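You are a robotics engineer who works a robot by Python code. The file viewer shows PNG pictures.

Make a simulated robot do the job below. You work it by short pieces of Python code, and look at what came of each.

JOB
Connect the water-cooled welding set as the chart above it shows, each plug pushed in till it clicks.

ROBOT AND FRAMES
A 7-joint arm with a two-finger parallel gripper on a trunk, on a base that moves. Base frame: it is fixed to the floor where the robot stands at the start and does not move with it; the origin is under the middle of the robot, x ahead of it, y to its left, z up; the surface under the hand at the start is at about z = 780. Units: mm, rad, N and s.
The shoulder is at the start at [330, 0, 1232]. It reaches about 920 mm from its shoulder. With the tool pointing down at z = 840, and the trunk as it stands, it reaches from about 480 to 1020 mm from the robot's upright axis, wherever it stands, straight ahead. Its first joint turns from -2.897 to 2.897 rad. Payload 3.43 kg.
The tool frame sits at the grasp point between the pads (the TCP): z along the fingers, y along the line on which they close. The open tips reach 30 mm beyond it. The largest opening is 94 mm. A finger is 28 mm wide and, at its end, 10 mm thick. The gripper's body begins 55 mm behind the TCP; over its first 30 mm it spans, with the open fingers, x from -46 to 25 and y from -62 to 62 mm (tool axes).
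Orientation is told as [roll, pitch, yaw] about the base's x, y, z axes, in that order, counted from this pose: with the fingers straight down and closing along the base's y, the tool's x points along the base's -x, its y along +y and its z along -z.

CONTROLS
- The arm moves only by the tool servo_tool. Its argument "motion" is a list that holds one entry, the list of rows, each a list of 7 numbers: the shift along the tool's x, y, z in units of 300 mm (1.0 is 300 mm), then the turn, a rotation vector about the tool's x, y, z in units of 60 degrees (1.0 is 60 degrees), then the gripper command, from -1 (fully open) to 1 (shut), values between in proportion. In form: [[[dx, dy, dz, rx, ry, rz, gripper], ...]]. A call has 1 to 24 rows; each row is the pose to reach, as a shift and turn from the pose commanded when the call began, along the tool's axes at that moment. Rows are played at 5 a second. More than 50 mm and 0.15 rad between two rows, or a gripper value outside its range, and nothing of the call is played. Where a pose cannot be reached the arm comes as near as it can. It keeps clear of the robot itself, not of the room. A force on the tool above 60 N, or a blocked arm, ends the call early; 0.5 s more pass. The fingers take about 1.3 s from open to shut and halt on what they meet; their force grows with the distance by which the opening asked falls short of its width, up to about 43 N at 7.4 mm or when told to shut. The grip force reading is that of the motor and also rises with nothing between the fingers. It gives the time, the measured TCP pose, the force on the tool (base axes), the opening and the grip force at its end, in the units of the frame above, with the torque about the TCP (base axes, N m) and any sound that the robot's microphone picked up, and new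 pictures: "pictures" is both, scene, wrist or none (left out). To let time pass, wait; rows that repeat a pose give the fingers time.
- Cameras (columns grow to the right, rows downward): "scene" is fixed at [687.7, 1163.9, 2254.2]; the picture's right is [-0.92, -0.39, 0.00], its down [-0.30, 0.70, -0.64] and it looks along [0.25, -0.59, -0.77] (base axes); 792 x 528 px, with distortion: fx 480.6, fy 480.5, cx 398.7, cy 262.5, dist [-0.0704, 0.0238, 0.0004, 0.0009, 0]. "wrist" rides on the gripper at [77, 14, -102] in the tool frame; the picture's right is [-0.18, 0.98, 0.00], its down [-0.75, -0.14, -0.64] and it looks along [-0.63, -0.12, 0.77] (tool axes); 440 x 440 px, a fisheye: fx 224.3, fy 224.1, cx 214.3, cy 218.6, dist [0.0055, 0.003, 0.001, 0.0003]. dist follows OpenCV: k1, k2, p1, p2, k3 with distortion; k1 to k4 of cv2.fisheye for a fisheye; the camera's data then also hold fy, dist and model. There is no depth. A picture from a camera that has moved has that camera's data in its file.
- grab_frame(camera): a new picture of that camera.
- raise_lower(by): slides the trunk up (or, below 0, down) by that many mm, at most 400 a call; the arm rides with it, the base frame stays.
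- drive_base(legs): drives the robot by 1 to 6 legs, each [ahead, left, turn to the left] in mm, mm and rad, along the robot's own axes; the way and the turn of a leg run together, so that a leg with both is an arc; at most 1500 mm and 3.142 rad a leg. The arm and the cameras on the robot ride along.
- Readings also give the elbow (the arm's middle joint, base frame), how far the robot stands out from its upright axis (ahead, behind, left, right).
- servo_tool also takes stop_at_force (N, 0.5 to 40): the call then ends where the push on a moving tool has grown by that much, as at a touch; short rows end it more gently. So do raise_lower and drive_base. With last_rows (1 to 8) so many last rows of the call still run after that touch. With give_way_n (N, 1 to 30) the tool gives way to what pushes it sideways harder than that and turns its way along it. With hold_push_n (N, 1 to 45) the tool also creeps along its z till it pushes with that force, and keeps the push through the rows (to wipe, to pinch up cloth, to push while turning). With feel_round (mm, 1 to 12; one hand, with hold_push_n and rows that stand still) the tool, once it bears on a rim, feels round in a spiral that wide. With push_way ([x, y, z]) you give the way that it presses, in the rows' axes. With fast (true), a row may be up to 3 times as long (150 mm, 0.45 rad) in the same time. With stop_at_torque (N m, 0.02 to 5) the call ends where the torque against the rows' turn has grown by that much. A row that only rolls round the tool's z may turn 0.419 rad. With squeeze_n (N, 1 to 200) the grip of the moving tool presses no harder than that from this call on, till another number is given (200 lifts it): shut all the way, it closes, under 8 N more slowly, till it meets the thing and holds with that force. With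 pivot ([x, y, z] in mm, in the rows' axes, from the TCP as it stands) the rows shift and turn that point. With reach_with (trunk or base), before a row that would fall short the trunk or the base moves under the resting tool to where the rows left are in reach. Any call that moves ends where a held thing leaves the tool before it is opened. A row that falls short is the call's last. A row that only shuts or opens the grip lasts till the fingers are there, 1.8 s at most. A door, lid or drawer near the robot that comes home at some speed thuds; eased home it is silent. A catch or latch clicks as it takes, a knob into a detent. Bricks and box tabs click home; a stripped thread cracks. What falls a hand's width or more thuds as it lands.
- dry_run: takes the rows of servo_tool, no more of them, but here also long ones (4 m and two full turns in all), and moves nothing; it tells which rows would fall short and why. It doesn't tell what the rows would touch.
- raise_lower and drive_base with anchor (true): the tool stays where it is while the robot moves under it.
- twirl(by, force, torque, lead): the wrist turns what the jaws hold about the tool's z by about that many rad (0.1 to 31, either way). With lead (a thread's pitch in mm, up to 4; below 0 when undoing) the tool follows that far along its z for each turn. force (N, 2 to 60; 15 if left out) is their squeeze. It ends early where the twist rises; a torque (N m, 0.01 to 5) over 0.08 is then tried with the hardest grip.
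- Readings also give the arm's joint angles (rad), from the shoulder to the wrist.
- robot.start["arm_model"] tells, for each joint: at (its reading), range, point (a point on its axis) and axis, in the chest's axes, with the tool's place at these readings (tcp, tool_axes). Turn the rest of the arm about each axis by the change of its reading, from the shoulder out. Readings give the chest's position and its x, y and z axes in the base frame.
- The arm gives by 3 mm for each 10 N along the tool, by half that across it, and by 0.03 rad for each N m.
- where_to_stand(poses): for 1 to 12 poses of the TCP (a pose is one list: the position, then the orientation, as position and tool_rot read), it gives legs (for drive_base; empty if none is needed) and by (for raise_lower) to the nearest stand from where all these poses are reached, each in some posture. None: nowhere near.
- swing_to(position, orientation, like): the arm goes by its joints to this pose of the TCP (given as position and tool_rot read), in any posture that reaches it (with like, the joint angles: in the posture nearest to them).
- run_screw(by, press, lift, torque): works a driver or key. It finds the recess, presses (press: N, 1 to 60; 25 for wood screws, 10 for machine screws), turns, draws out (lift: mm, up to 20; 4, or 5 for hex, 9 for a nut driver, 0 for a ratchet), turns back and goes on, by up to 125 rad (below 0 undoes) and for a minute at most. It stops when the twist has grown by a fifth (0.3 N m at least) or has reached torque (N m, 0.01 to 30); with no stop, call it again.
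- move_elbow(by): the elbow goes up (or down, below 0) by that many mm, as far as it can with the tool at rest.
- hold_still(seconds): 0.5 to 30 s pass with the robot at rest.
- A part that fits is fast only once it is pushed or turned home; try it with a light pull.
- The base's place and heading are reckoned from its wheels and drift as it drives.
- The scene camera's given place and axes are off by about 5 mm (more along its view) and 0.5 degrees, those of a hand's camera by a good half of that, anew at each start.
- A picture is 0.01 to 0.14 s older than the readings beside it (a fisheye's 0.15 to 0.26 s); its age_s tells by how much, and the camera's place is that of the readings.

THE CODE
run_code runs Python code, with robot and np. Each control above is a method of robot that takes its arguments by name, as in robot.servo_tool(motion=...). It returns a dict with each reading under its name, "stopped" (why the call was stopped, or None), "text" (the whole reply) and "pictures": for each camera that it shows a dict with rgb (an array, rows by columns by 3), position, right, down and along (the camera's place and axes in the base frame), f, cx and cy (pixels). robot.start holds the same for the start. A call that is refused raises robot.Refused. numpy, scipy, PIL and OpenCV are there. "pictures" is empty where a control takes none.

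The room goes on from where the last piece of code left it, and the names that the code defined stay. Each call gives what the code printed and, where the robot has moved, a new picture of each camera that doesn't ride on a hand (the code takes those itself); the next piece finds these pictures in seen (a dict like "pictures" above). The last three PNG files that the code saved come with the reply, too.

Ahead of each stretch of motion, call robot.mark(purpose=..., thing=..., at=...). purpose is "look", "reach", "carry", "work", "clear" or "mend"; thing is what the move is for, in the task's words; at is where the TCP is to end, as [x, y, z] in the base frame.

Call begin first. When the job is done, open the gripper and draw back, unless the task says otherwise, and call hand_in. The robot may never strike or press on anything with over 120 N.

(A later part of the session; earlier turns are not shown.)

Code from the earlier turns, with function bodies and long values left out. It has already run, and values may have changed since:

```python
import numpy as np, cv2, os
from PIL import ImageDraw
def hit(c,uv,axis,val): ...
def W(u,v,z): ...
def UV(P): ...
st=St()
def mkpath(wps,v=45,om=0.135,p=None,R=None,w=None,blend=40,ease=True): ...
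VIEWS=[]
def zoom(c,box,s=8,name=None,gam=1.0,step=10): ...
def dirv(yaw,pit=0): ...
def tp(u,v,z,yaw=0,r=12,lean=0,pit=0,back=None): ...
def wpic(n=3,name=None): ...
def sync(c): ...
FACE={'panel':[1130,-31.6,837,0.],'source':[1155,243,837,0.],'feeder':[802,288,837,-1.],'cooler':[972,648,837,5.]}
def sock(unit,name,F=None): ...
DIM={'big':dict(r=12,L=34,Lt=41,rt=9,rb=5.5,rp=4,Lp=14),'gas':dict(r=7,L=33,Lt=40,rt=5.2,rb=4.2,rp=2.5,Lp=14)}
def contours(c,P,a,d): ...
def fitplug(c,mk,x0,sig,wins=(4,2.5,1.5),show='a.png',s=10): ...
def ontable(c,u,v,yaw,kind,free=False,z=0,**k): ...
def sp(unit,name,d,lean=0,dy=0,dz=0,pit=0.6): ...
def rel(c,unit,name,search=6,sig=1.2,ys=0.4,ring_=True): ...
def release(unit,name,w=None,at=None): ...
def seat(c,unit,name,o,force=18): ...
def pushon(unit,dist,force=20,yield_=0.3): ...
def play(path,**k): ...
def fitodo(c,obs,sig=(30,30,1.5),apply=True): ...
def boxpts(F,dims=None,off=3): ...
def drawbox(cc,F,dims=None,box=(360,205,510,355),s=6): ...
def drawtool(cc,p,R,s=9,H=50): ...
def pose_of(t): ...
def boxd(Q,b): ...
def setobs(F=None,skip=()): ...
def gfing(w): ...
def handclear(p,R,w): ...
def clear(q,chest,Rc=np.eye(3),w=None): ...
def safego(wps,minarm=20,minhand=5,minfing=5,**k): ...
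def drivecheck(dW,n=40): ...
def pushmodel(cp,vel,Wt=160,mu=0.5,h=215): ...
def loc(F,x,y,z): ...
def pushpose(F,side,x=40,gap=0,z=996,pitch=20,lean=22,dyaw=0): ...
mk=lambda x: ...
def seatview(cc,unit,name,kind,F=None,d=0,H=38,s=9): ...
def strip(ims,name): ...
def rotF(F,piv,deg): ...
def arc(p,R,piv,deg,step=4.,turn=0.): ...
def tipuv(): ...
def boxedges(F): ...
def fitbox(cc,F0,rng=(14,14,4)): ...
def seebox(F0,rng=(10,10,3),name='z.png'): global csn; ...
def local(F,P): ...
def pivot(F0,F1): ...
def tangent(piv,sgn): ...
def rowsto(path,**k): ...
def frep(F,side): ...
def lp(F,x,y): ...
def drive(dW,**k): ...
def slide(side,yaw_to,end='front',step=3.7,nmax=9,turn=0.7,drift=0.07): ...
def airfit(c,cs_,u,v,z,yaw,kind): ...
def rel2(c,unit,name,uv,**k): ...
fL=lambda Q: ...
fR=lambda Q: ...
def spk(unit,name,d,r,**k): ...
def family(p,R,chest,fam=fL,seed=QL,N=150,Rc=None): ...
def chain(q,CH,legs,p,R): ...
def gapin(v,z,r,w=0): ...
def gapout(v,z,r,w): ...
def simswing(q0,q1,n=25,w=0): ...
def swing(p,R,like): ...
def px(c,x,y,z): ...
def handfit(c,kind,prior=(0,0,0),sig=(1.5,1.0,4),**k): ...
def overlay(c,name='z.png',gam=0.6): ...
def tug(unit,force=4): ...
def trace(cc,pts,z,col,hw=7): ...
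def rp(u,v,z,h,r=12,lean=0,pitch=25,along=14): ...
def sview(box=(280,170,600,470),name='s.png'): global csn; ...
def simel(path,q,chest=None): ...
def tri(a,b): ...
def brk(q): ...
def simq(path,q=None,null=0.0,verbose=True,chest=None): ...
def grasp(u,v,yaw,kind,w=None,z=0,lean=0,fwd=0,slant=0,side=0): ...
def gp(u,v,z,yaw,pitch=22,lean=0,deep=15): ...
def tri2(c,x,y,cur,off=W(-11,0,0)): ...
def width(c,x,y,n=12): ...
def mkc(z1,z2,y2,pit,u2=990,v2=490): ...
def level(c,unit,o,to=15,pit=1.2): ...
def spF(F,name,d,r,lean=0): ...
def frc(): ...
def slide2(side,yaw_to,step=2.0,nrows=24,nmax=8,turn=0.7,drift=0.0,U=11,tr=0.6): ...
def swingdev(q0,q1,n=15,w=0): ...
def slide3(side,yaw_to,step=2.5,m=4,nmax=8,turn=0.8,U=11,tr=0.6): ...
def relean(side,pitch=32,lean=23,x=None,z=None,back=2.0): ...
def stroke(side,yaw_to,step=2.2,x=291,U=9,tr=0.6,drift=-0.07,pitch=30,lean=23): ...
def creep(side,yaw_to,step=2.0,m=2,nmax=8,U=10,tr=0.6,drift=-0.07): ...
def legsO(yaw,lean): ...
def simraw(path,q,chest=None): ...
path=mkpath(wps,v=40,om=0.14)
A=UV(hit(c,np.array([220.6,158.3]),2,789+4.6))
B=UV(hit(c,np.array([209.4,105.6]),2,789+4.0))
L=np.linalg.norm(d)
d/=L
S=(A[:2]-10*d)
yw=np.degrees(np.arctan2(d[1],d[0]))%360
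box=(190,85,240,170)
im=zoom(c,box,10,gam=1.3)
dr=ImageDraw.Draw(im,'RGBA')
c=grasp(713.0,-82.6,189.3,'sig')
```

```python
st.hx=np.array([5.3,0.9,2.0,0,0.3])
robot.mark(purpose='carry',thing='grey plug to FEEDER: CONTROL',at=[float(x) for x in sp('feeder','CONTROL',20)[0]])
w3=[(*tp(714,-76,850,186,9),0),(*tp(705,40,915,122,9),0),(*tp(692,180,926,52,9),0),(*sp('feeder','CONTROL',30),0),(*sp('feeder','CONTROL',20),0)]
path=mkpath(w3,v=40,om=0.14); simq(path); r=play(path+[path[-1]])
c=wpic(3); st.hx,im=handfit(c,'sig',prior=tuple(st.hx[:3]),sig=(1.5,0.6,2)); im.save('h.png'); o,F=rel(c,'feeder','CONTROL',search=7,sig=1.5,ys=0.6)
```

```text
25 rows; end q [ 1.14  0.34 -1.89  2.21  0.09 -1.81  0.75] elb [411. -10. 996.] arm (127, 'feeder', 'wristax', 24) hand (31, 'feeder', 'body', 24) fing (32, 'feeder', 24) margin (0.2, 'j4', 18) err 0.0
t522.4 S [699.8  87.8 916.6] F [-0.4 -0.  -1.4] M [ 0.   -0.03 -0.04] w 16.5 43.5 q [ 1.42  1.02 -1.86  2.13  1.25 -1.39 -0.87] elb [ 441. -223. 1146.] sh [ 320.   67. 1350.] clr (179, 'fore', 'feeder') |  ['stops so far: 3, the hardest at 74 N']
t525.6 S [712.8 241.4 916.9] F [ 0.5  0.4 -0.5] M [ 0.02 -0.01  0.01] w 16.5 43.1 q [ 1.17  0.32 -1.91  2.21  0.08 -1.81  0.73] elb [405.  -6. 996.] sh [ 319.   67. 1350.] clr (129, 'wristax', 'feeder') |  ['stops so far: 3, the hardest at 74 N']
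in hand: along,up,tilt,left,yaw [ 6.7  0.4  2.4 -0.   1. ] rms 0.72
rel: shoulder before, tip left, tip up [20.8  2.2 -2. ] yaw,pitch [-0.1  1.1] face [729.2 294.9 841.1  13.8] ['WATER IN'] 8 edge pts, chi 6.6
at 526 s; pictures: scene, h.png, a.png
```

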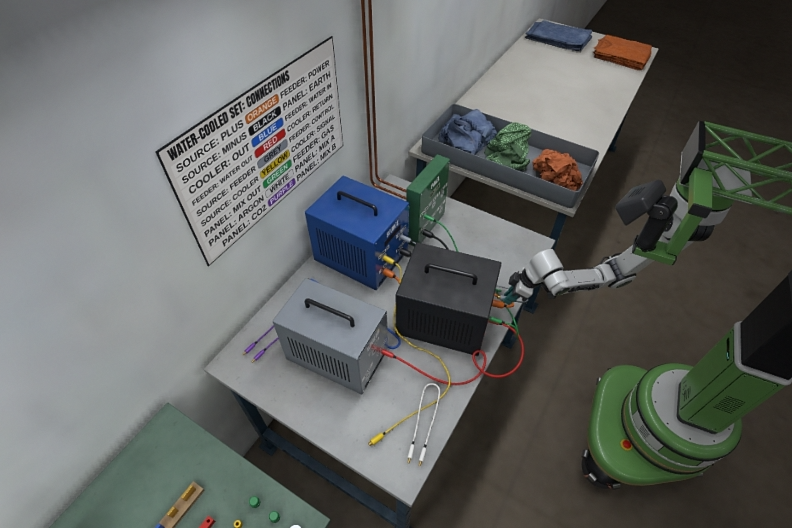

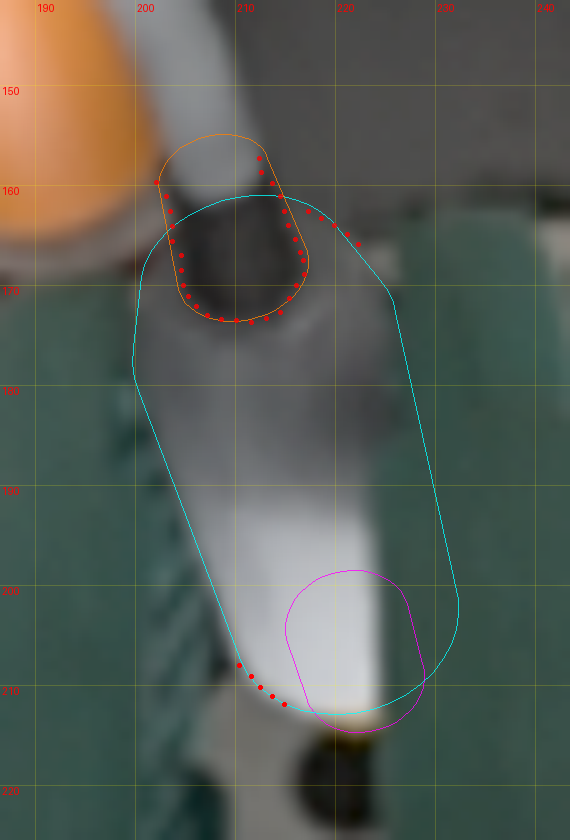

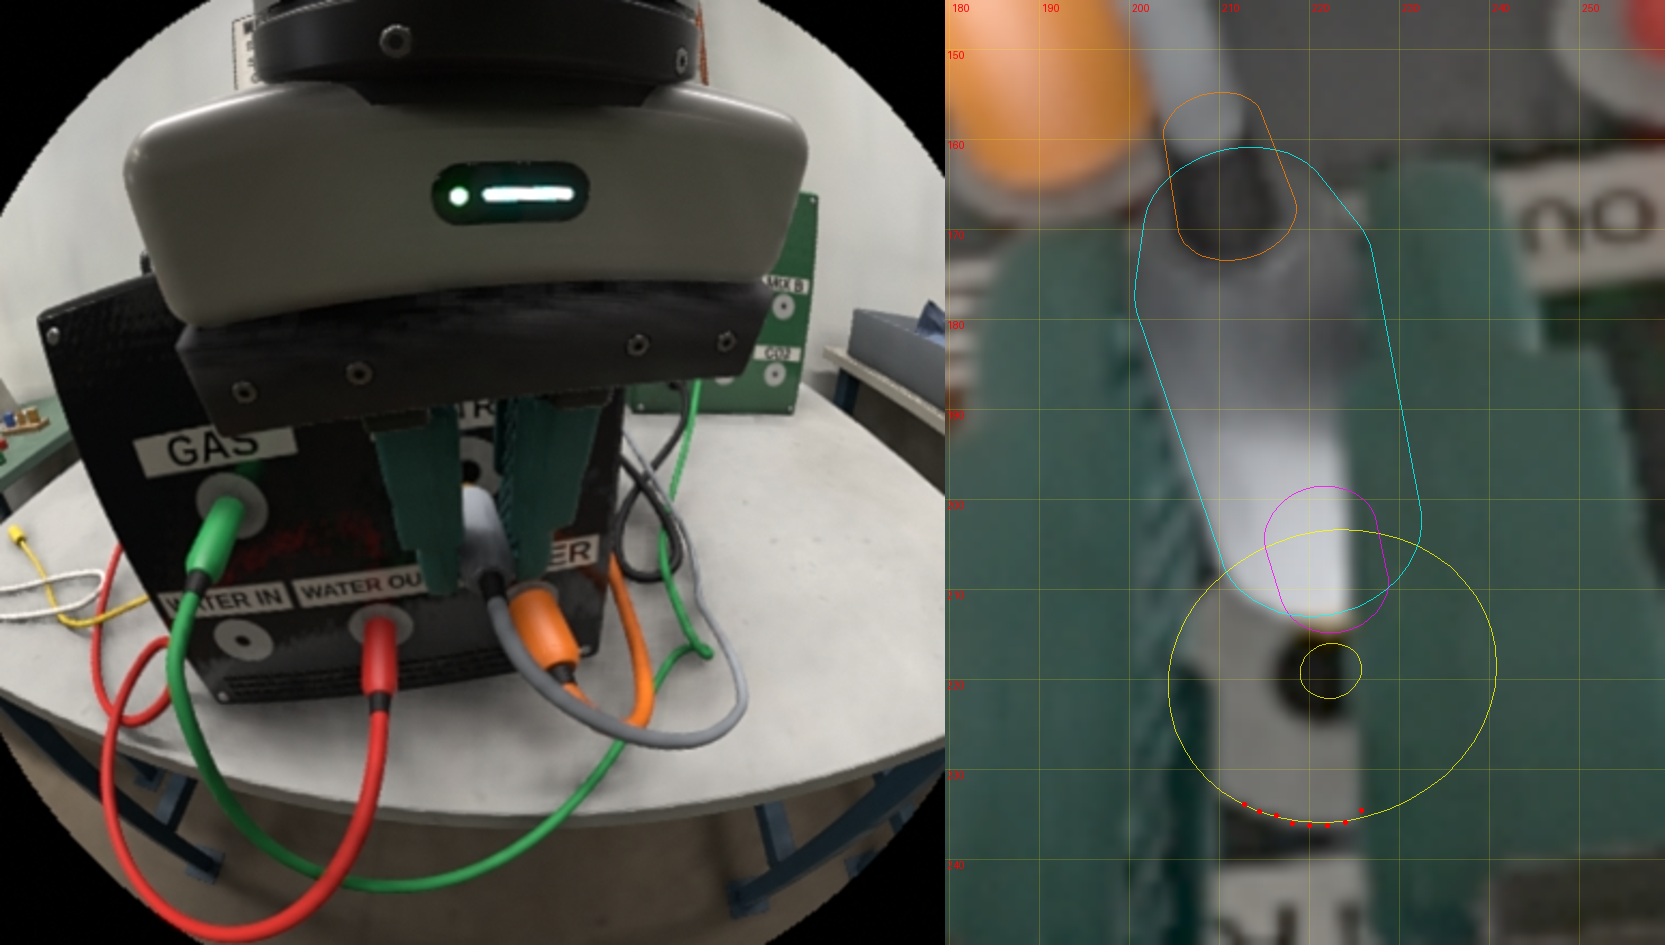

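```python
o,F=rel2(c,'feeder','CONTROL',(221.8,219.3),search=7,sig=1.5,ys=0.6); FACE['feeder']=list(F)
ok=seat(c,'feeder','CONTROL',o,force=20); print(ok)
c=wpic(3,'b.png')
```

```text
rel: shoulder before, tip left, tip up [20.8  2.2 -2. ] yaw,pitch [-0.1  1.1] face [729.2 294.9 841.1  13.8] ['WATER IN'] 8 edge pts, chi 6.6
with the hole itself [20.8  2.7 -2.2]
t529.1 S [734.8 246.7 919. ] F [-3.5 -1.1  0.2] M [-0.04  0.05  0.04] w 16.5 43.1 q [ 0.98  0.35 -1.7   2.15  0.14 -1.82  0.73] elb [ 429.   -1. 1001.] sh [ 320.   67. 1350.] clr (113, 'wristax', 'feeder') | stopped in row 14: the force on the tool changed by as much as was asked; t ['heard: snap', 'stops so far: 3, the hardest at 74 N']
SNAP
t530.0 S [734.3 245.5 920. ] F [ 8.7  4.6 -2.5] M [ 0.12 -0.2   0.11] w 16.5 42.2 q [ 1.02  0.34 -1.74  2.16  0.12 -1.8   0.72] elb [ 424.   -2. 1000.] sh [ 320.   68. 1350.] clr (114, 'wristax', 'feeder') |  ['mean force: [9.68, 3.56, -2.67]', 'stops so far: 3, the hardest at 74 N']
   pull 10.0 N, hand moved 1.2
True
at 530 s; pictures: scene, a.png, b.png
```

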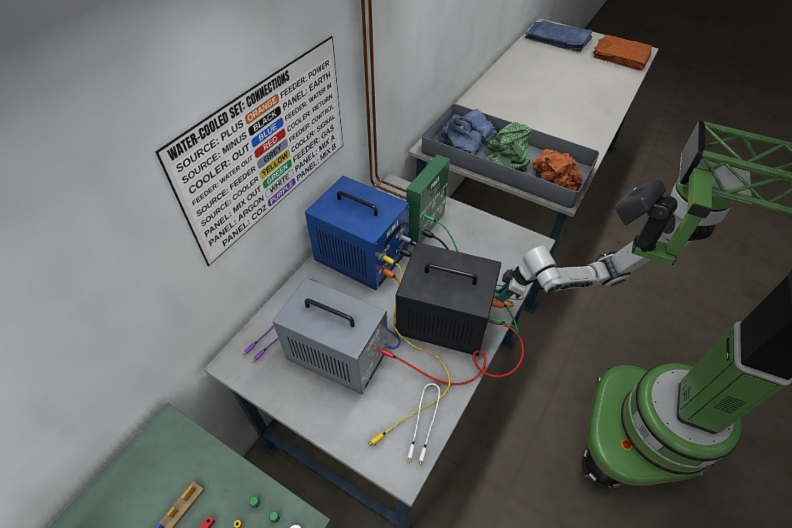

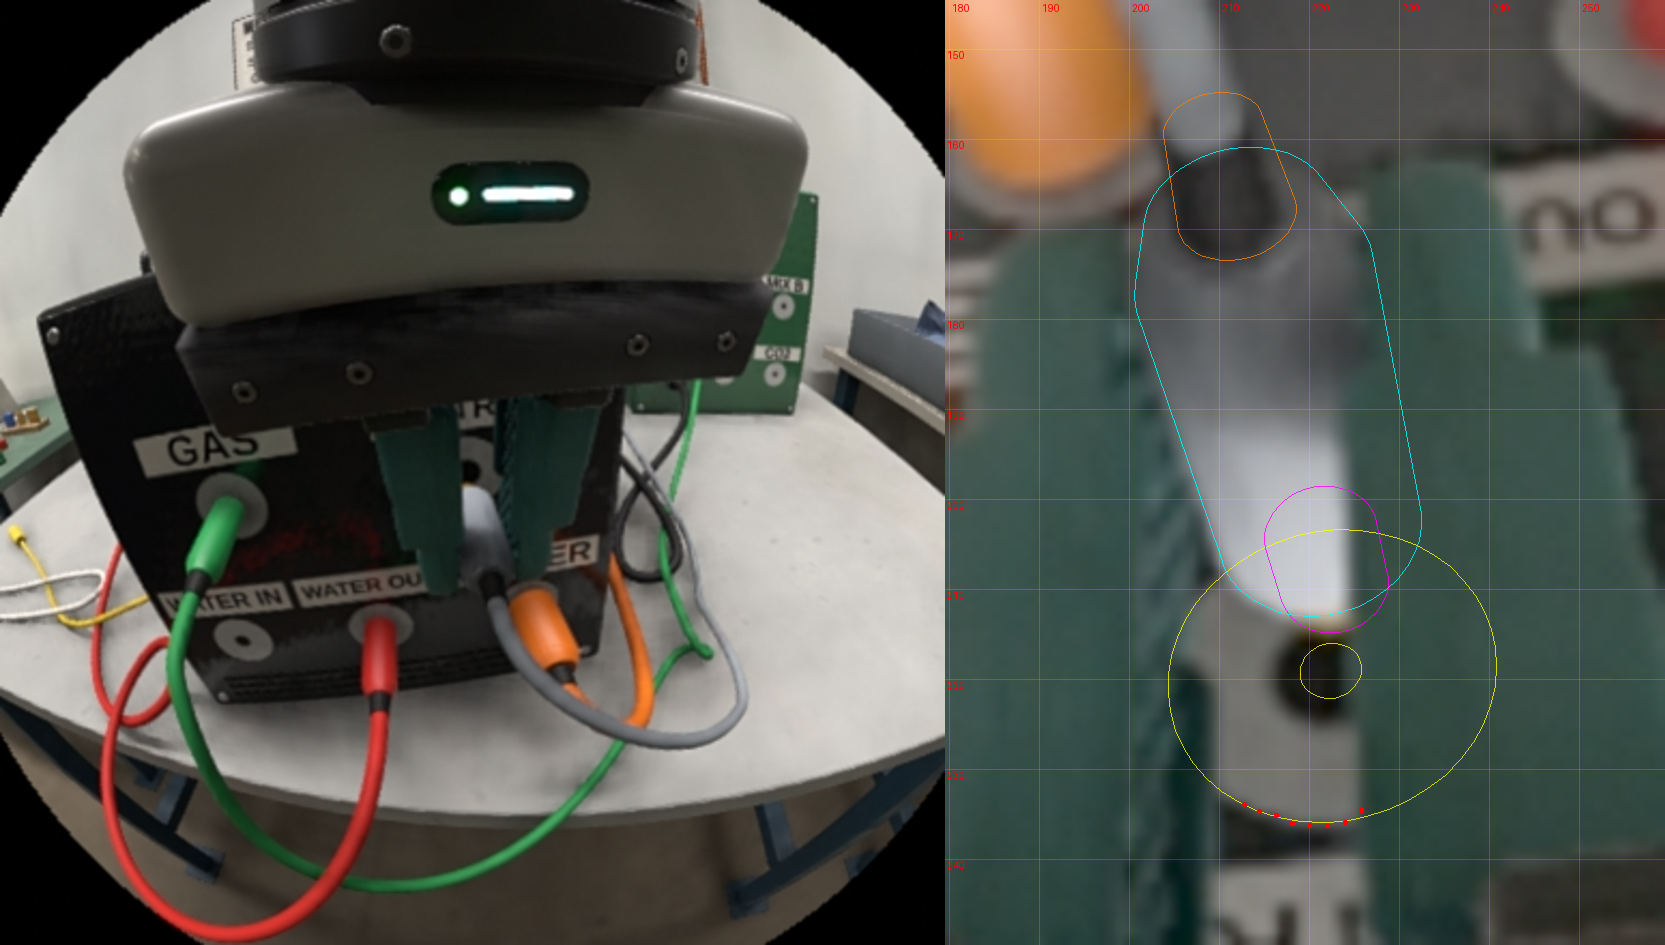

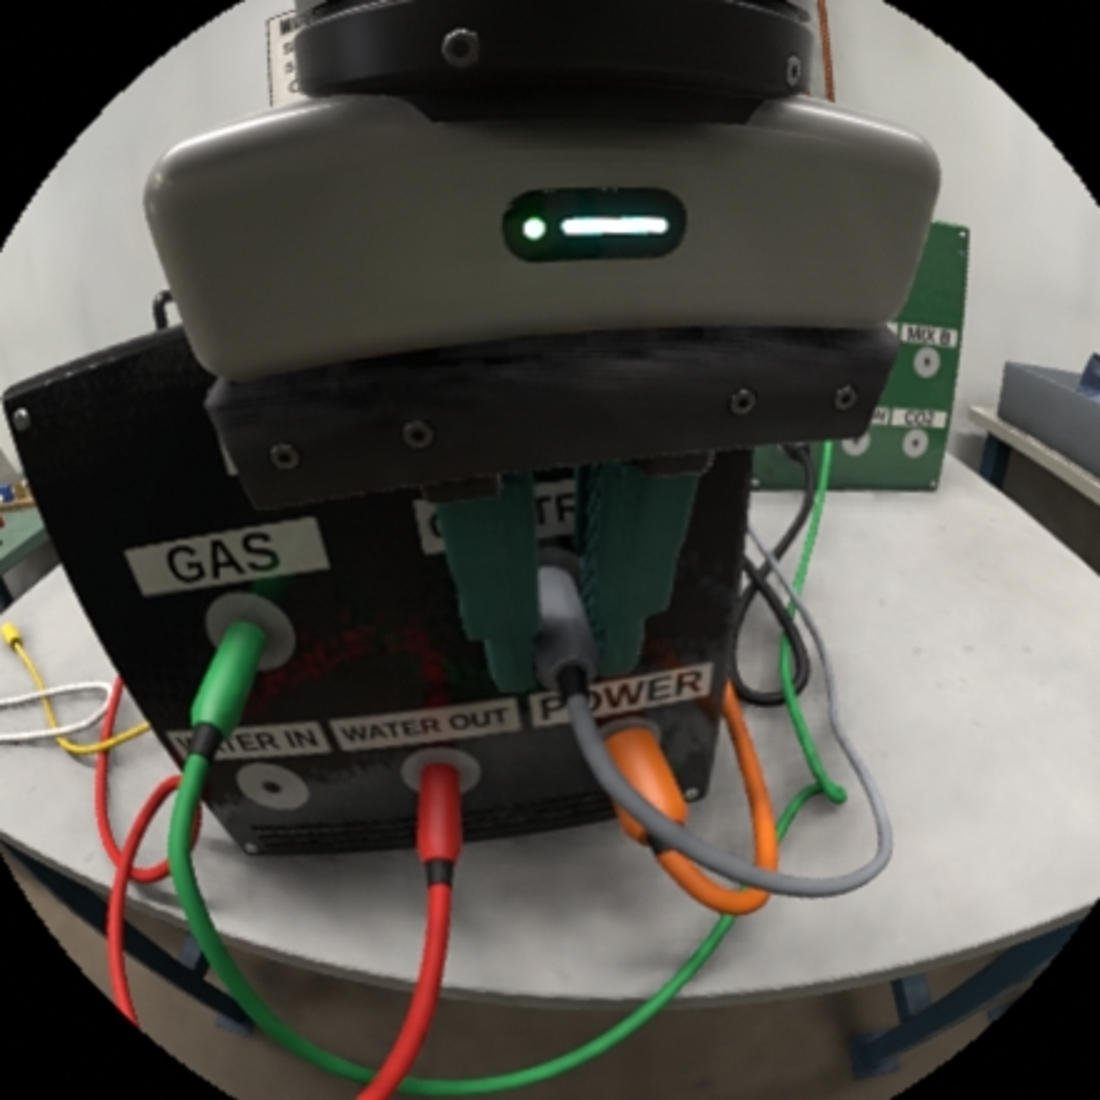

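```python
release('feeder','CONTROL'); st.hx=np.zeros(5); st.held=0; setobs()
c=wpic(4)
def seated(c,unit,name,kind,**k):
    s=W(*sock(unit,name)); y=FACE[unit][3]; a=dirv(y); b=dirv(y+90)
    mk=lambda x:(s+a*x[0]+b*x[1]+[0,0,x[2]],dirv(y+x[3],x[4]),DIM[kind]); x,im,e=fitplug(c,mk,[0,0,0,0,0],[3,1,1,3,3],**k); print(name,'depth,left,up,yaw,pitch',x.round(1),'rms',round(e,2)); return x,im
x1,i1=seated(c,'feeder','GAS','gas'); x2,i2=seated(c,'feeder','WATER OUT','water'); strip([i1,i2],'a.png')
```

```text
t531.6 S [734.6 245.7 919.7] F [-0.8 -0.2  0. ] M [ 0.02  0.   -0.02] w 32.3 0.1 q [ 1.01  0.34 -1.74  2.15  0.13 -1.8   0.72] elb [ 424.   -2. 1000.] sh [ 320.   67. 1350.] clr (114, 'wristax', 'feeder') |  ['mean force: [-0.64, 0.24, -0.32]', 'stops so far: 3, the hardest at 74 N']
GAS depth,left,up,yaw,pitch [-5.  -0.8  1.8 -0.7  1.7] rms 0.58
WATER OUT depth,left,up,yaw,pitch [-1.   2.4 -0.5 -1.6  0.4] rms 0.58
at 532 s; pictures: scene, a.png
```

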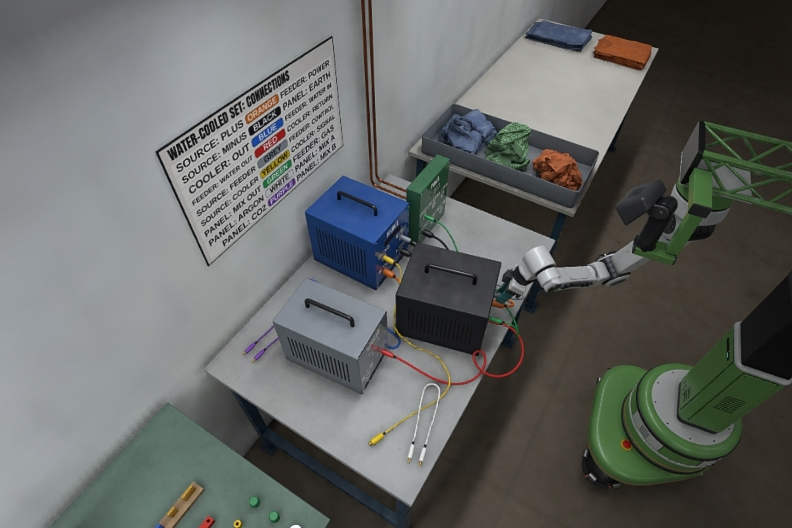

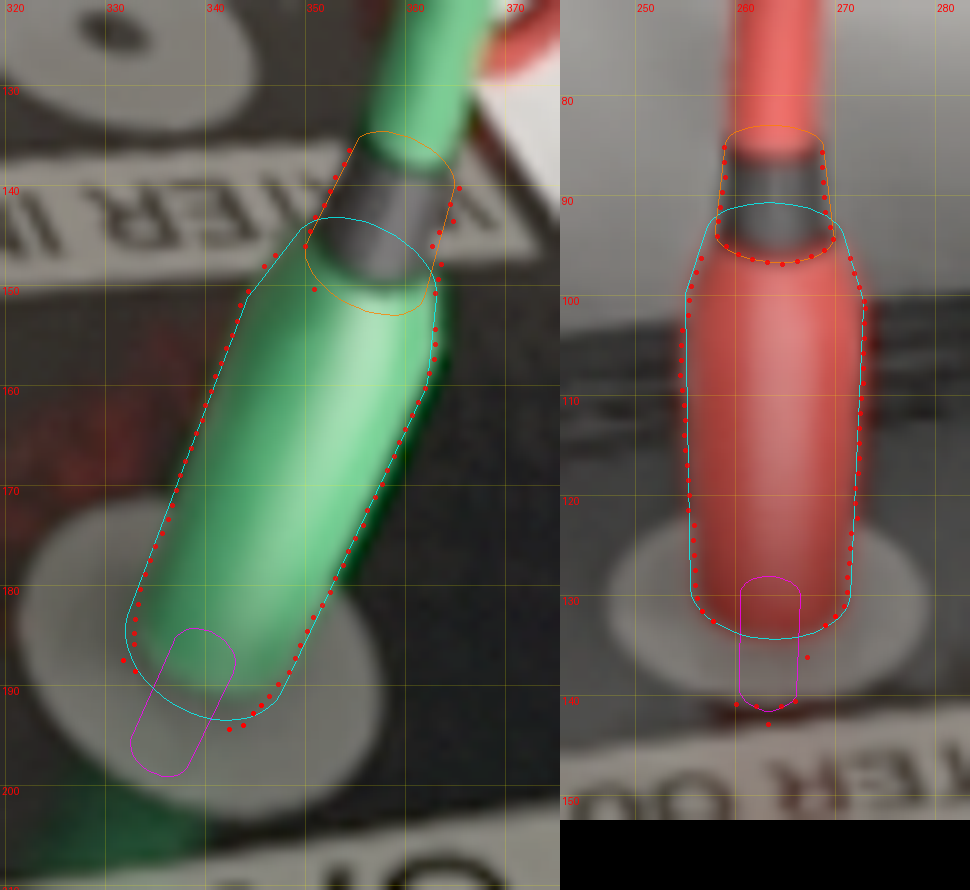

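```python
a=dirv(FACE['feeder'][3]); st.rad=7; st.kind='gas'; st.hx=np.zeros(5)
pg,Rg=sp('feeder','GAS',9,pit=0)
robot.mark(purpose='mend',thing='green plug in FEEDER: GAS, pulled part way out',at=[float(x) for x in pg])
wps=[(st.p-a*12+[0,0,45],st.R,32),(pg-a*10+[0,0,45],Rg,30),(pg-a*3+[0,0,22],Rg,28)]
path=mkpath(wps,v=30,blend=15); setobs(skip=[('feeder','GAS')]); simq(path); r=play(path+[path[-1]])
c=wpic(3,'b.png'); 
s=W(*sock('feeder','GAS')); y=FACE['feeder'][3]; b=dirv(y+90)
mk=lambda x:(s+a*x[0]+b*x[1]+[0,0,x[2]],dirv(y+x[3],x[4]),DIM['gas']); x,im,e=fitplug(c,mk,[-6,0,0,0,0],[3,2,1,3,3]); print(x.round(1),e); im.save('a.png')
```

```text
7 rows; end q [ 0.6   0.71 -1.8   2.17  0.34 -1.8   1.32] elb [ 548.   -6. 1064.] arm (129, 'feeder', 'wristax', 0) hand (18, 'feeder', 'body', 0) fing (6, 'pCONTROL', 0) margin (0.07, 'j6', 2) err 0.0
t533.6 S [704.2 339.7 941. ] F [-0.1 -0.1 -0.3] M [-0.01  0.01 -0.01] w 28.6 0.1 q [ 0.54  0.42 -1.55  2.12  0.12 -1.9   1.01] elb [ 474.   42. 1012.] sh [ 319.   67. 1350.] clr (139, 'wristax', 'feeder') |  ['stops so far: 3, the hardest at 74 N']
[-7.3  1.6  1.3 -0.3  0.4] 0.6673481726391499
at 534 s; pictures: scene, b.png, a.png
```

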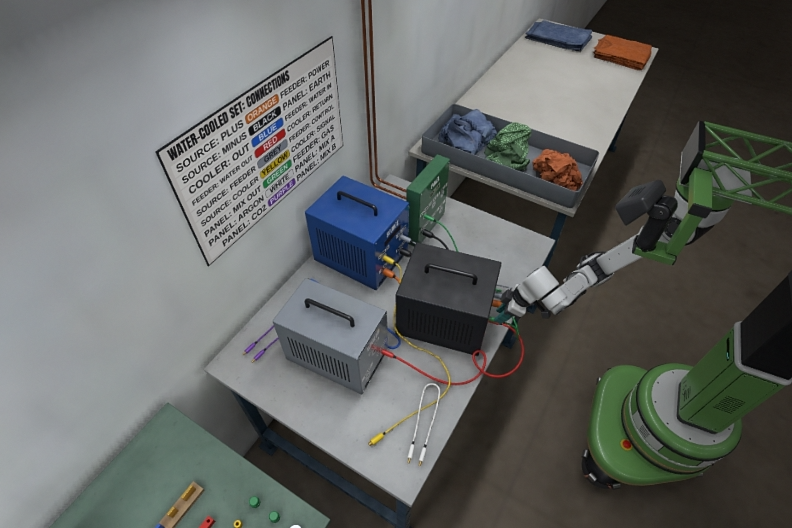

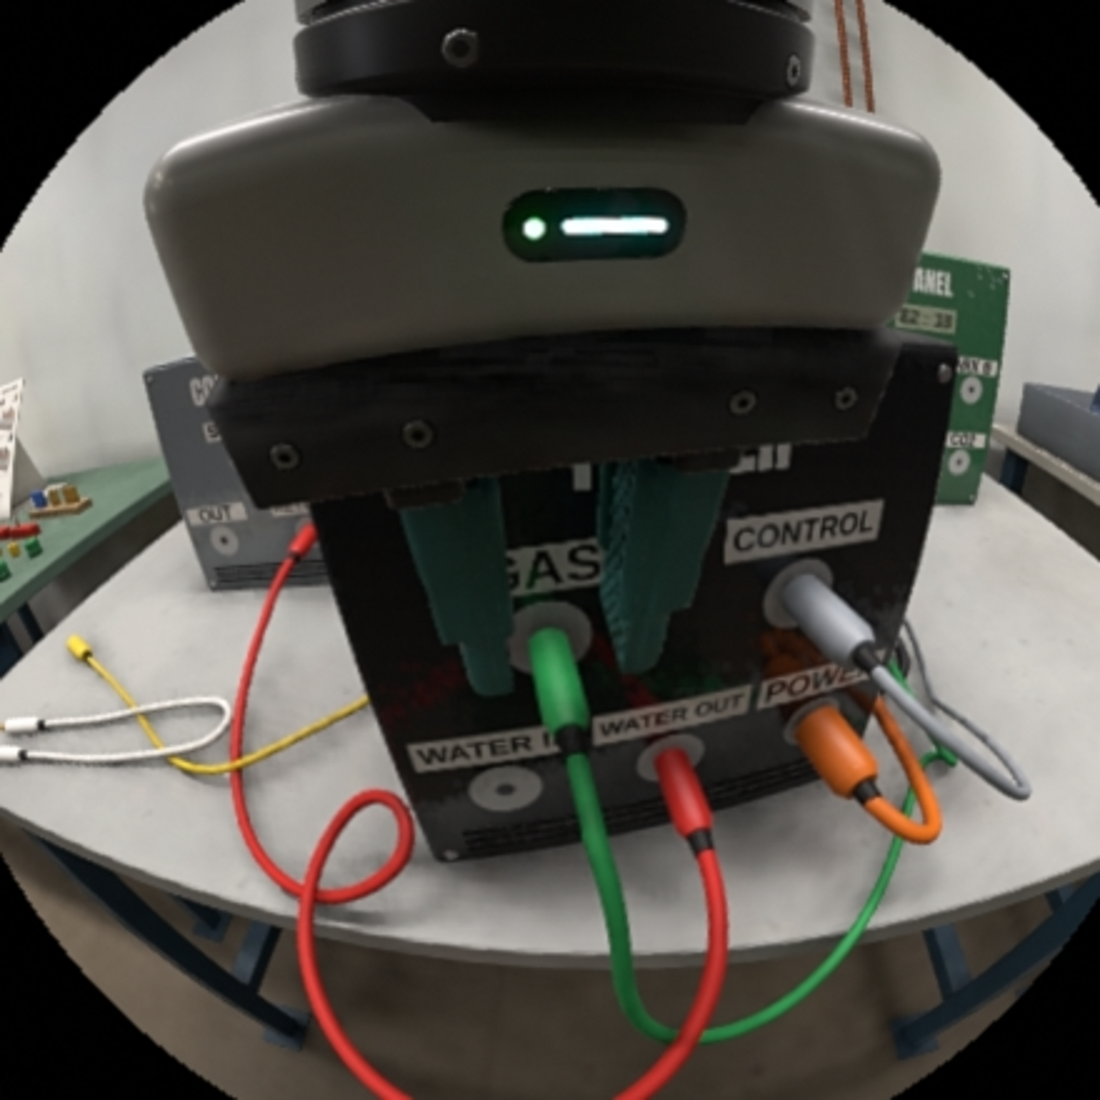

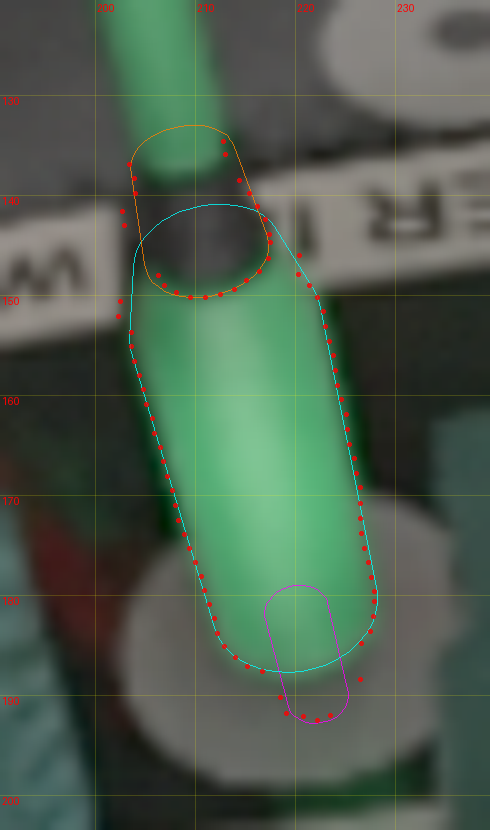

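```python
sync(c); pg,Rg=sp('feeder','GAS',9.5,dy=1.5,dz=-0.5,pit=0.3)
play([(pg+[0,0,8]-a*1,Rg,27),(pg,Rg,26),(pg,Rg,0),(pg,Rg,0),(pg,Rg,0)])
st.held=st.r['grip_width']
r=pushon('feeder',15,force=20,yield_=0.15)
if st.snap: f=tug('feeder')
c=wpic(3,'b.png')
```

```text
t535.2 S [707.3 342.2 921.2] F [-0.5 -0.3 -0.4] M [ 0.03  0.03 -0.02] w 12.6 42.7 q [ 0.58  0.39 -1.6   2.07  0.07 -1.83  0.98] elb [ 458.   40. 1006.] sh [ 319.   67. 1350.] clr (122, 'wristax', 'feeder') |  ['mean force: [-0.57, 0.2, 0.26]', 'stops so far: 3, the hardest at 74 N']
t537.4 S [709.9 343.2 920.3] F [-3.  -0.2  0.2] M [-0.04  0.15 -0.04] w 12.6 43.3 q [ 0.55  0.4  -1.57  2.06  0.09 -1.83  0.98] elb [ 466.   43. 1008.] sh [ 320.   67. 1350.] clr (120, 'wristax', 'feeder') | stopped in row 8: the force on the tool changed by as much as was asked; th ['stops so far: 3, the hardest at 74 N']
no snap
at 537 s; pictures: scene, b.png
```

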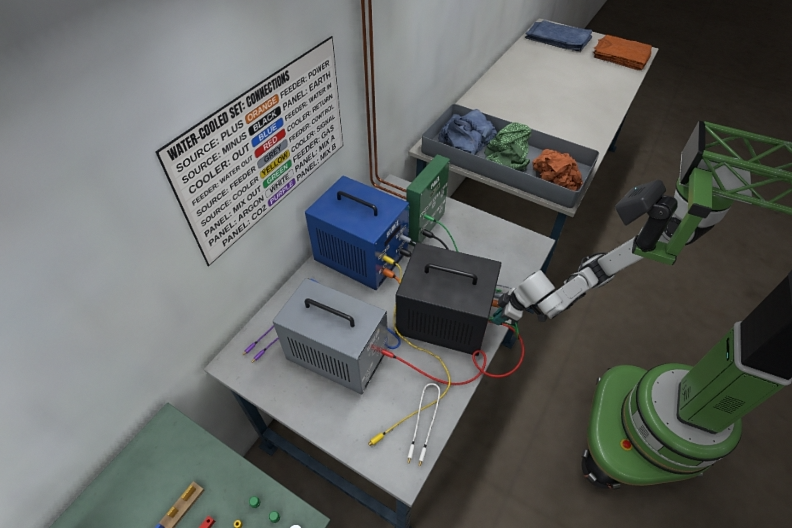

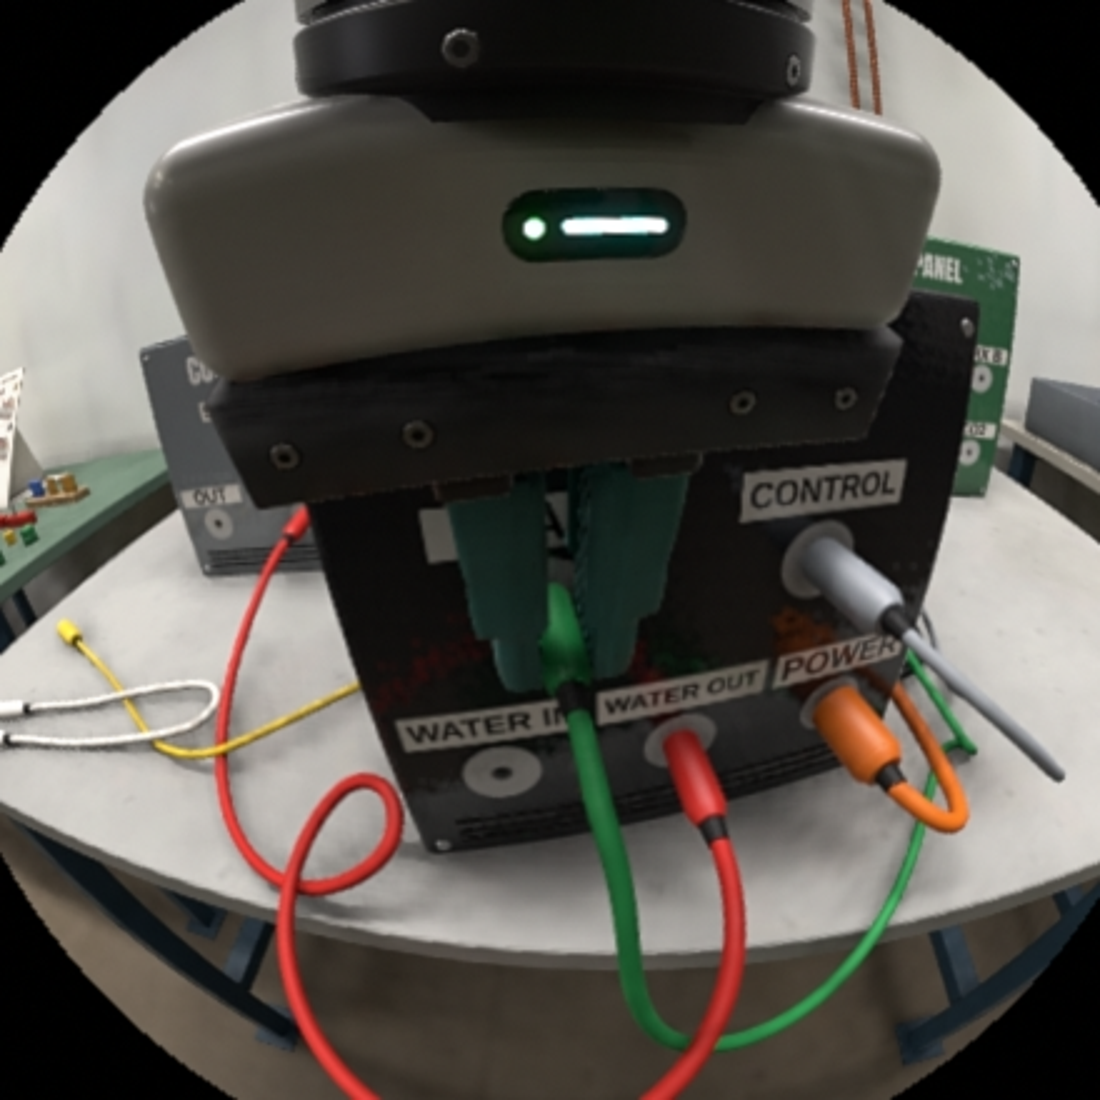

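```python
st.hx,im=handfit(c,'gas',prior=(2,1,0),sig=(2,1,2)); im.save('h.png')
o,F=rel(c,'feeder','GAS',search=7,sig=2.5,ys=0.6)
for i,t in enumerate(st.log):
    if 'snap' in t or 'click' in t: 
        L=dict(l.split(': ',1) for l in t.split('\n') if ': ' in l); print(i,L['time_s'],L['position'],L['contact_force'],L['grip_width'],L.get('heard'))
```

```text
in hand: along,up,tilt,left,yaw [-0.3  2.3  1.   0.2  0.1] rms 0.7
rel: shoulder before, tip left, tip up [6.9 0.9 4.9] yaw,pitch [-0.   0.6] face [728.5 295.2 839.1  13.8] ['WATER IN'] 3 edge pts, chi 1.5
16 36.2 [1091.2, -110.8, 859.7] [-5.0, 0.3, 2.4] 23.7 snap
25 55.1 [1094.0, -113.1, 958.2] [-13.5, -1.1, 1.0] 12.2 snap
35 74.1 [820.3, 213.6, 948.9] [-3.9, 0.4, 1.0] 12.2 snap
59 117.5 [810.5, 154.1, 865.6] [-19.4, -2.0, 2.7] 13.9 snap
95 204.1 [1017.3, 444.2, 868.7] [-10.5, -0.9, 2.5] 14.1 snap
114 251.8 [1155.0, 136.0, 861.1] [-1.9, 1.9, -0.4] 23.3 snap
123 269.6 [1139.4, 17.6, 861.2] [-13.9, 0.5, 0.7] 23.6 snap
146 317.6 [1137.9, 17.4, 945.5] [-15.5, 1.3, 1.3] 16.3 snap
171 379.2 [1152.4, 136.1, 946.5] [-16.8, 5.8, 0.0] 15.9 snap
246 506.5 [744.3, 115.9, 864.1] [-21.3, -6.0, 3.5] 23.8 snap
256 529.1 [740.6, 141.0, 945.9] [-3.6, -0.7, 0.2] 16.5 snap
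at 537 s; pictures: h.png, a.png
```

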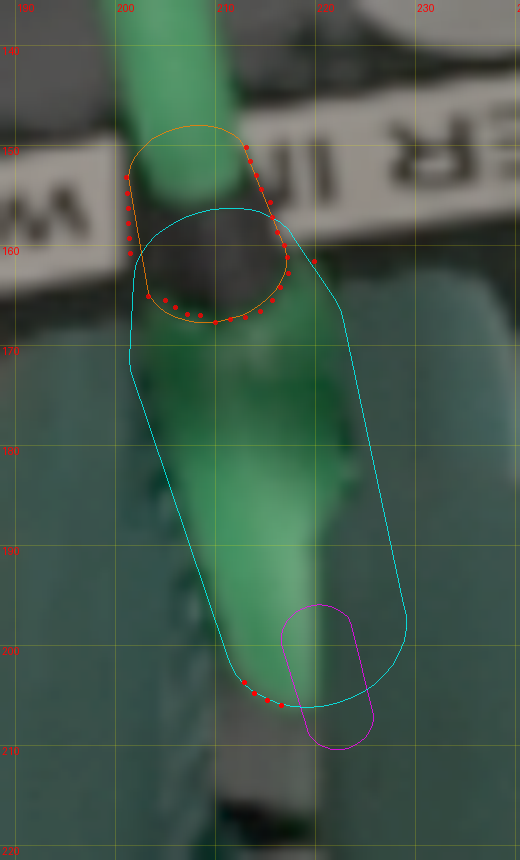

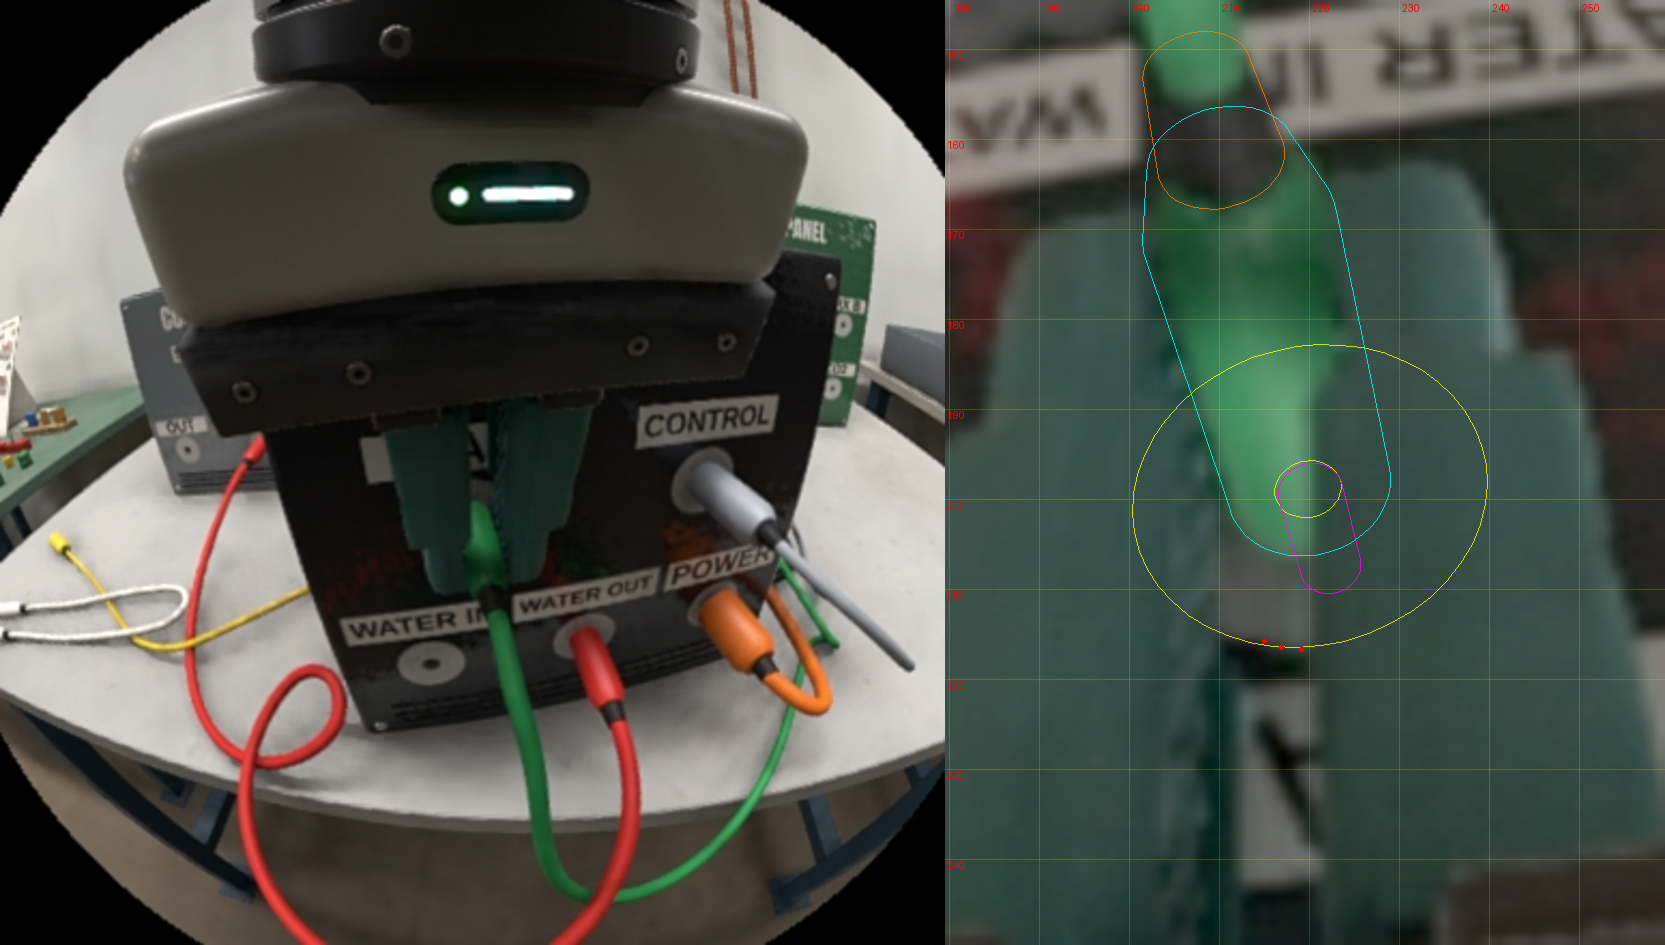

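```python
robot.mark(purpose='work',thing='light pull on the green plug in FEEDER: GAS',at=[float(x) for x in st.p])
c0=c; f=tug('feeder',force=5); c=wpic(3)
strip([zoom(c0,(200,150,245,225),11,gam=0.6),zoom(c,(200,150,245,225),11,gam=0.6)],'a.png')
```

```text
t538.2 S [709.4 343.  922.7] F [ 6.7  1.7 -4.5] M [ 0.07 -0.13  0.03] w 12.6 43.0 q [ 0.58  0.38 -1.59  2.07  0.06 -1.82  0.97] elb [ 459.   39. 1007.] sh [ 320.   68. 1350.] clr (122, 'wristax', 'feeder') |  ['mean force: [6.94, 2.43, -2.72]', 'stops so far: 3, the hardest at 74 N']
   pull 7.2 N, hand moved 1.2
at 538 s; pictures: scene, a.png
```

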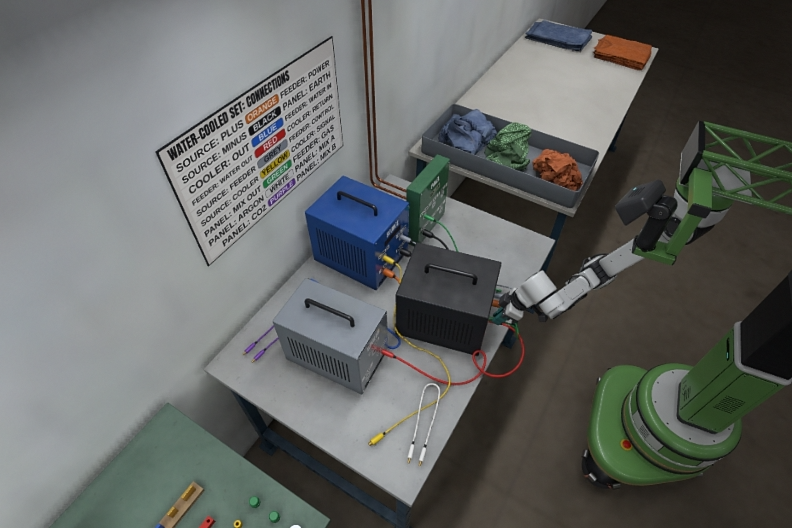

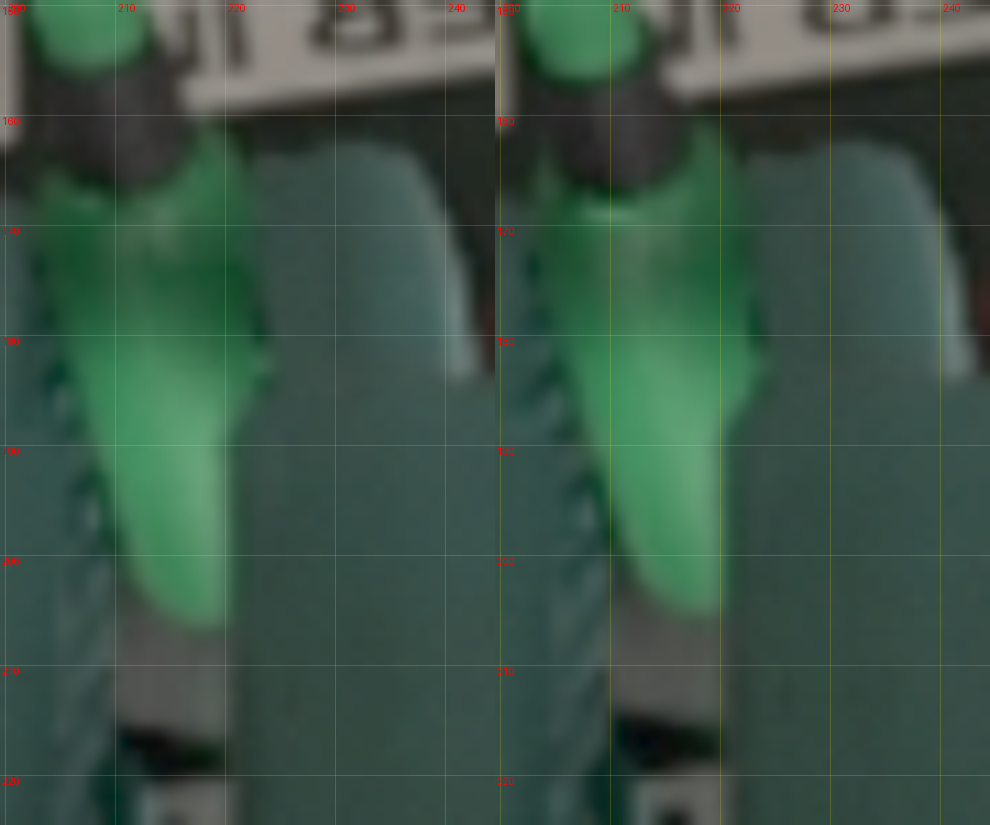

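```python
for i,v in enumerate(VIEWS[:40]):
    print(i,round(v.get('w',-1),1),UV(v['tp']).round(1) if 'tp' in v else None)
for i in range(22,38): 
    L=dict(l.split(': ',1) for l in st.log[i].split('\n') if ': ' in l); print(i,L['time_s'],L['position'],L['contact_force'],L['grip_width'],L.get('heard'),L.get('stopped','')[:30])
```

```text
0 93.9 [ 627.2  193.5 1128. ]
1 93.9 [ 736.7   -7.6 1129.4]
2 93.9 [ 877.   -77.9 1019.6]
3 37.4 [ 954.6 -105.5  879.1]
4 35.5 [ 970.2 -110.8  813. ]
5 23.5 [ 966.7 -112.7  814.4]
6 23.5 [989.9 -36.  910.3]
7 23.5 [1078.8   44.5  862. ]
8 23.5 [1083.1   44.2  859.2]
9 23.5 [1083.3   45.8  859.8]
10 23.5 [1092.4   46.5  863.3]
11 23.5 [1090.8   45.9  861.8]
12 23.5 [1093.5   46.2  862.1]
13 23.7 [1095.8   46.3  859.7]
14 23.7 [1095.7   46.1  859.4]
15 37.4 [1095.6   45.9  859.7]
16 26.1 [706.8 273.  871.7]
17 11.7 [702.1 283.3 813.4]
18 12.1 [1078.5   44.1  954.5]
19 12.2 [1098.9   44.5  958.2]
20 25.7 [ 825.    22.9 1035. ]
21 45.9 [723.8 288.8 873.2]
22 12.2 [725.1 293.7 816. ]
23 12.3 [748.  327.  952.5]
24 12.3 [765.4 328.  947.6]
25 12.2 [781.3 328.7 948.9]
26 50.6 [ 886.2  279.1 1128.3]
27 13.6 [ 907.4  277.  1061.4]
28 13.6 [ 906.7  278.2 1065.8]
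29 14.0 [ 899.4  276.  1072.7]
30 30.8 [706.4 -54.1 876.6]
31 13.9 [692.1 -66.7 814.3]
32 13.9 [756.7 269.  861.2]
33 13.9 [768.1 267.9 866. ]
34 13.9 [772.2 268.7 865.1]
35 13.9 [779.  267.7 865.9]
36 27.6 [778.2 268.5 865.1]
37 38.1 [742.9 405.6 946.6]
38 0.2 [ 859.1  465.2 1024.3]
39 0.2 [ 830.4  430.8 1023.3]
22 45.6 [735.2, 179.9, 813.1] [0.1, 0.1, -0.4] 26.1 None 
23 47.0 [735.4, 180.0, 813.4] [-0.5, -0.1, -0.9] 11.7 None 
24 51.8 [1073.7, -110.5, 954.5] [0.6, -0.4, 0.5] 12.1 None 
25 55.1 [1094.0, -113.1, 958.2] [-13.5, -1.1, 1.0] 12.2 snap 
26 56.0 [1093.7, -113.2, 957.9] [-2.4, -0.6, -2.5] 12.2 None 
27 56.8 [1094.3, -111.8, 957.9] [-0.5, -0.3, -0.6] 28.1 None 
28 59.2 [819.8, -95.3, 1035.0] [0.5, 0.1, 0.5] 25.7 None 
29 62.3 [757.7, 182.4, 873.2] [-0.3, 0.4, 0.0] 45.9 None 
30 63.3 [757.9, 189.2, 820.8] [-0.2, -0.4, -0.1] 67.9 None 
31 64.3 [759.4, 187.9, 816.0] [0.1, 0.0, -0.4] 67.9 None 
32 66.1 [759.6, 187.0, 816.0] [0.5, 0.6, 0.5] 12.2 None 
33 69.7 [787.1, 216.7, 952.5] [-0.4, 0.4, -0.4] 12.3 None 
34 70.5 [804.4, 215.2, 947.6] [-0.3, -1.0, -0.3] 12.3 None 
35 74.1 [820.3, 213.6, 948.9] [-3.9, 0.4, 1.0] 12.2 snap 
36 75.0 [820.1, 213.7, 948.6] [4.0, 0.3, 0.0] 12.2 None 
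37 76.0 [816.8, 214.9, 949.8] [0.3, 0.0, 0.6] 28.5 None
at 538 s; pictures: none, as the robot has not moved
```

```python
box=(203,185,232,225)
strip([zoom(v,box,16,gam=0.55) for v in (VIEWS[19],VIEWS[25],c0,c)],'a.png')
from scipy.ndimage import map_coordinates
for nm,v in (('MIXOUT',VIEWS[19]),('GAS first',VIEWS[25]),('pushed',c0),('pulled',c)):
    ys=np.arange(198,222,0.25); xs=217.0+0*ys; im=v['rgb'].astype(float); ch=[map_coordinates(im[...,k],[ys,xs],order=1) for k in range(3)]
    g=ch[1]-(ch[0]+ch[2])/2; lum=(ch[0]+ch[2])/2
    print(nm,'green',g[::4].round()); print('   lum',lum[::4].round())
```

```text
MIXOUT green [42. 53. 67. 76. 82. 83. 79. 68. 48. 27. 10.  6.  4.  4.  3.  2.  2.  4.  6.  8. 12. 12. 12. 10.]
   lum [31. 39. 55. 67. 64. 63. 62. 64. 62. 46. 46. 50. 52. 52. 53. 52. 52. 52. 46. 24. 14. 12. 14. 26.]
GAS first green [34. 30. 25. 20. 13.  8.  6.  6.  6.  6.  6.  6.  6.  5.  2.  2.  2.  2.  2.  2.  2.  4.  2.  2.]
   lum [20. 18. 18. 14.  8.  6.  6.  8. 10. 12. 14. 14. 14. 10.  4.  1.  0.  4. 12. 22. 24. 26. 26. 26.]
pushed green [52. 52. 52. 52. 52. 51. 46. 38. 26. 14.  6.  4.  3.  4.  4.  5.  4.  4.  4.  4.  4.  2.  2.  2.]
   lum [50. 48. 44. 43. 40. 38. 38. 40. 38. 32. 32. 35. 36. 37. 38. 39. 38. 36. 26. 11.  2.  1. 10. 32.]
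pulled green [54. 54. 52. 52. 50. 46. 36. 22. 12.  6.  4.  4.  4.  4.  3.  4.  4.  4.  4.  2.  2.  2.  2.  2.]
   lum [46. 42. 40. 38. 37. 36. 38. 36. 31. 33. 34. 34. 36. 36. 38. 36. 32. 20.  4.  2.  3. 12. 30. 44.]
at 538 s; pictures: a.png
```

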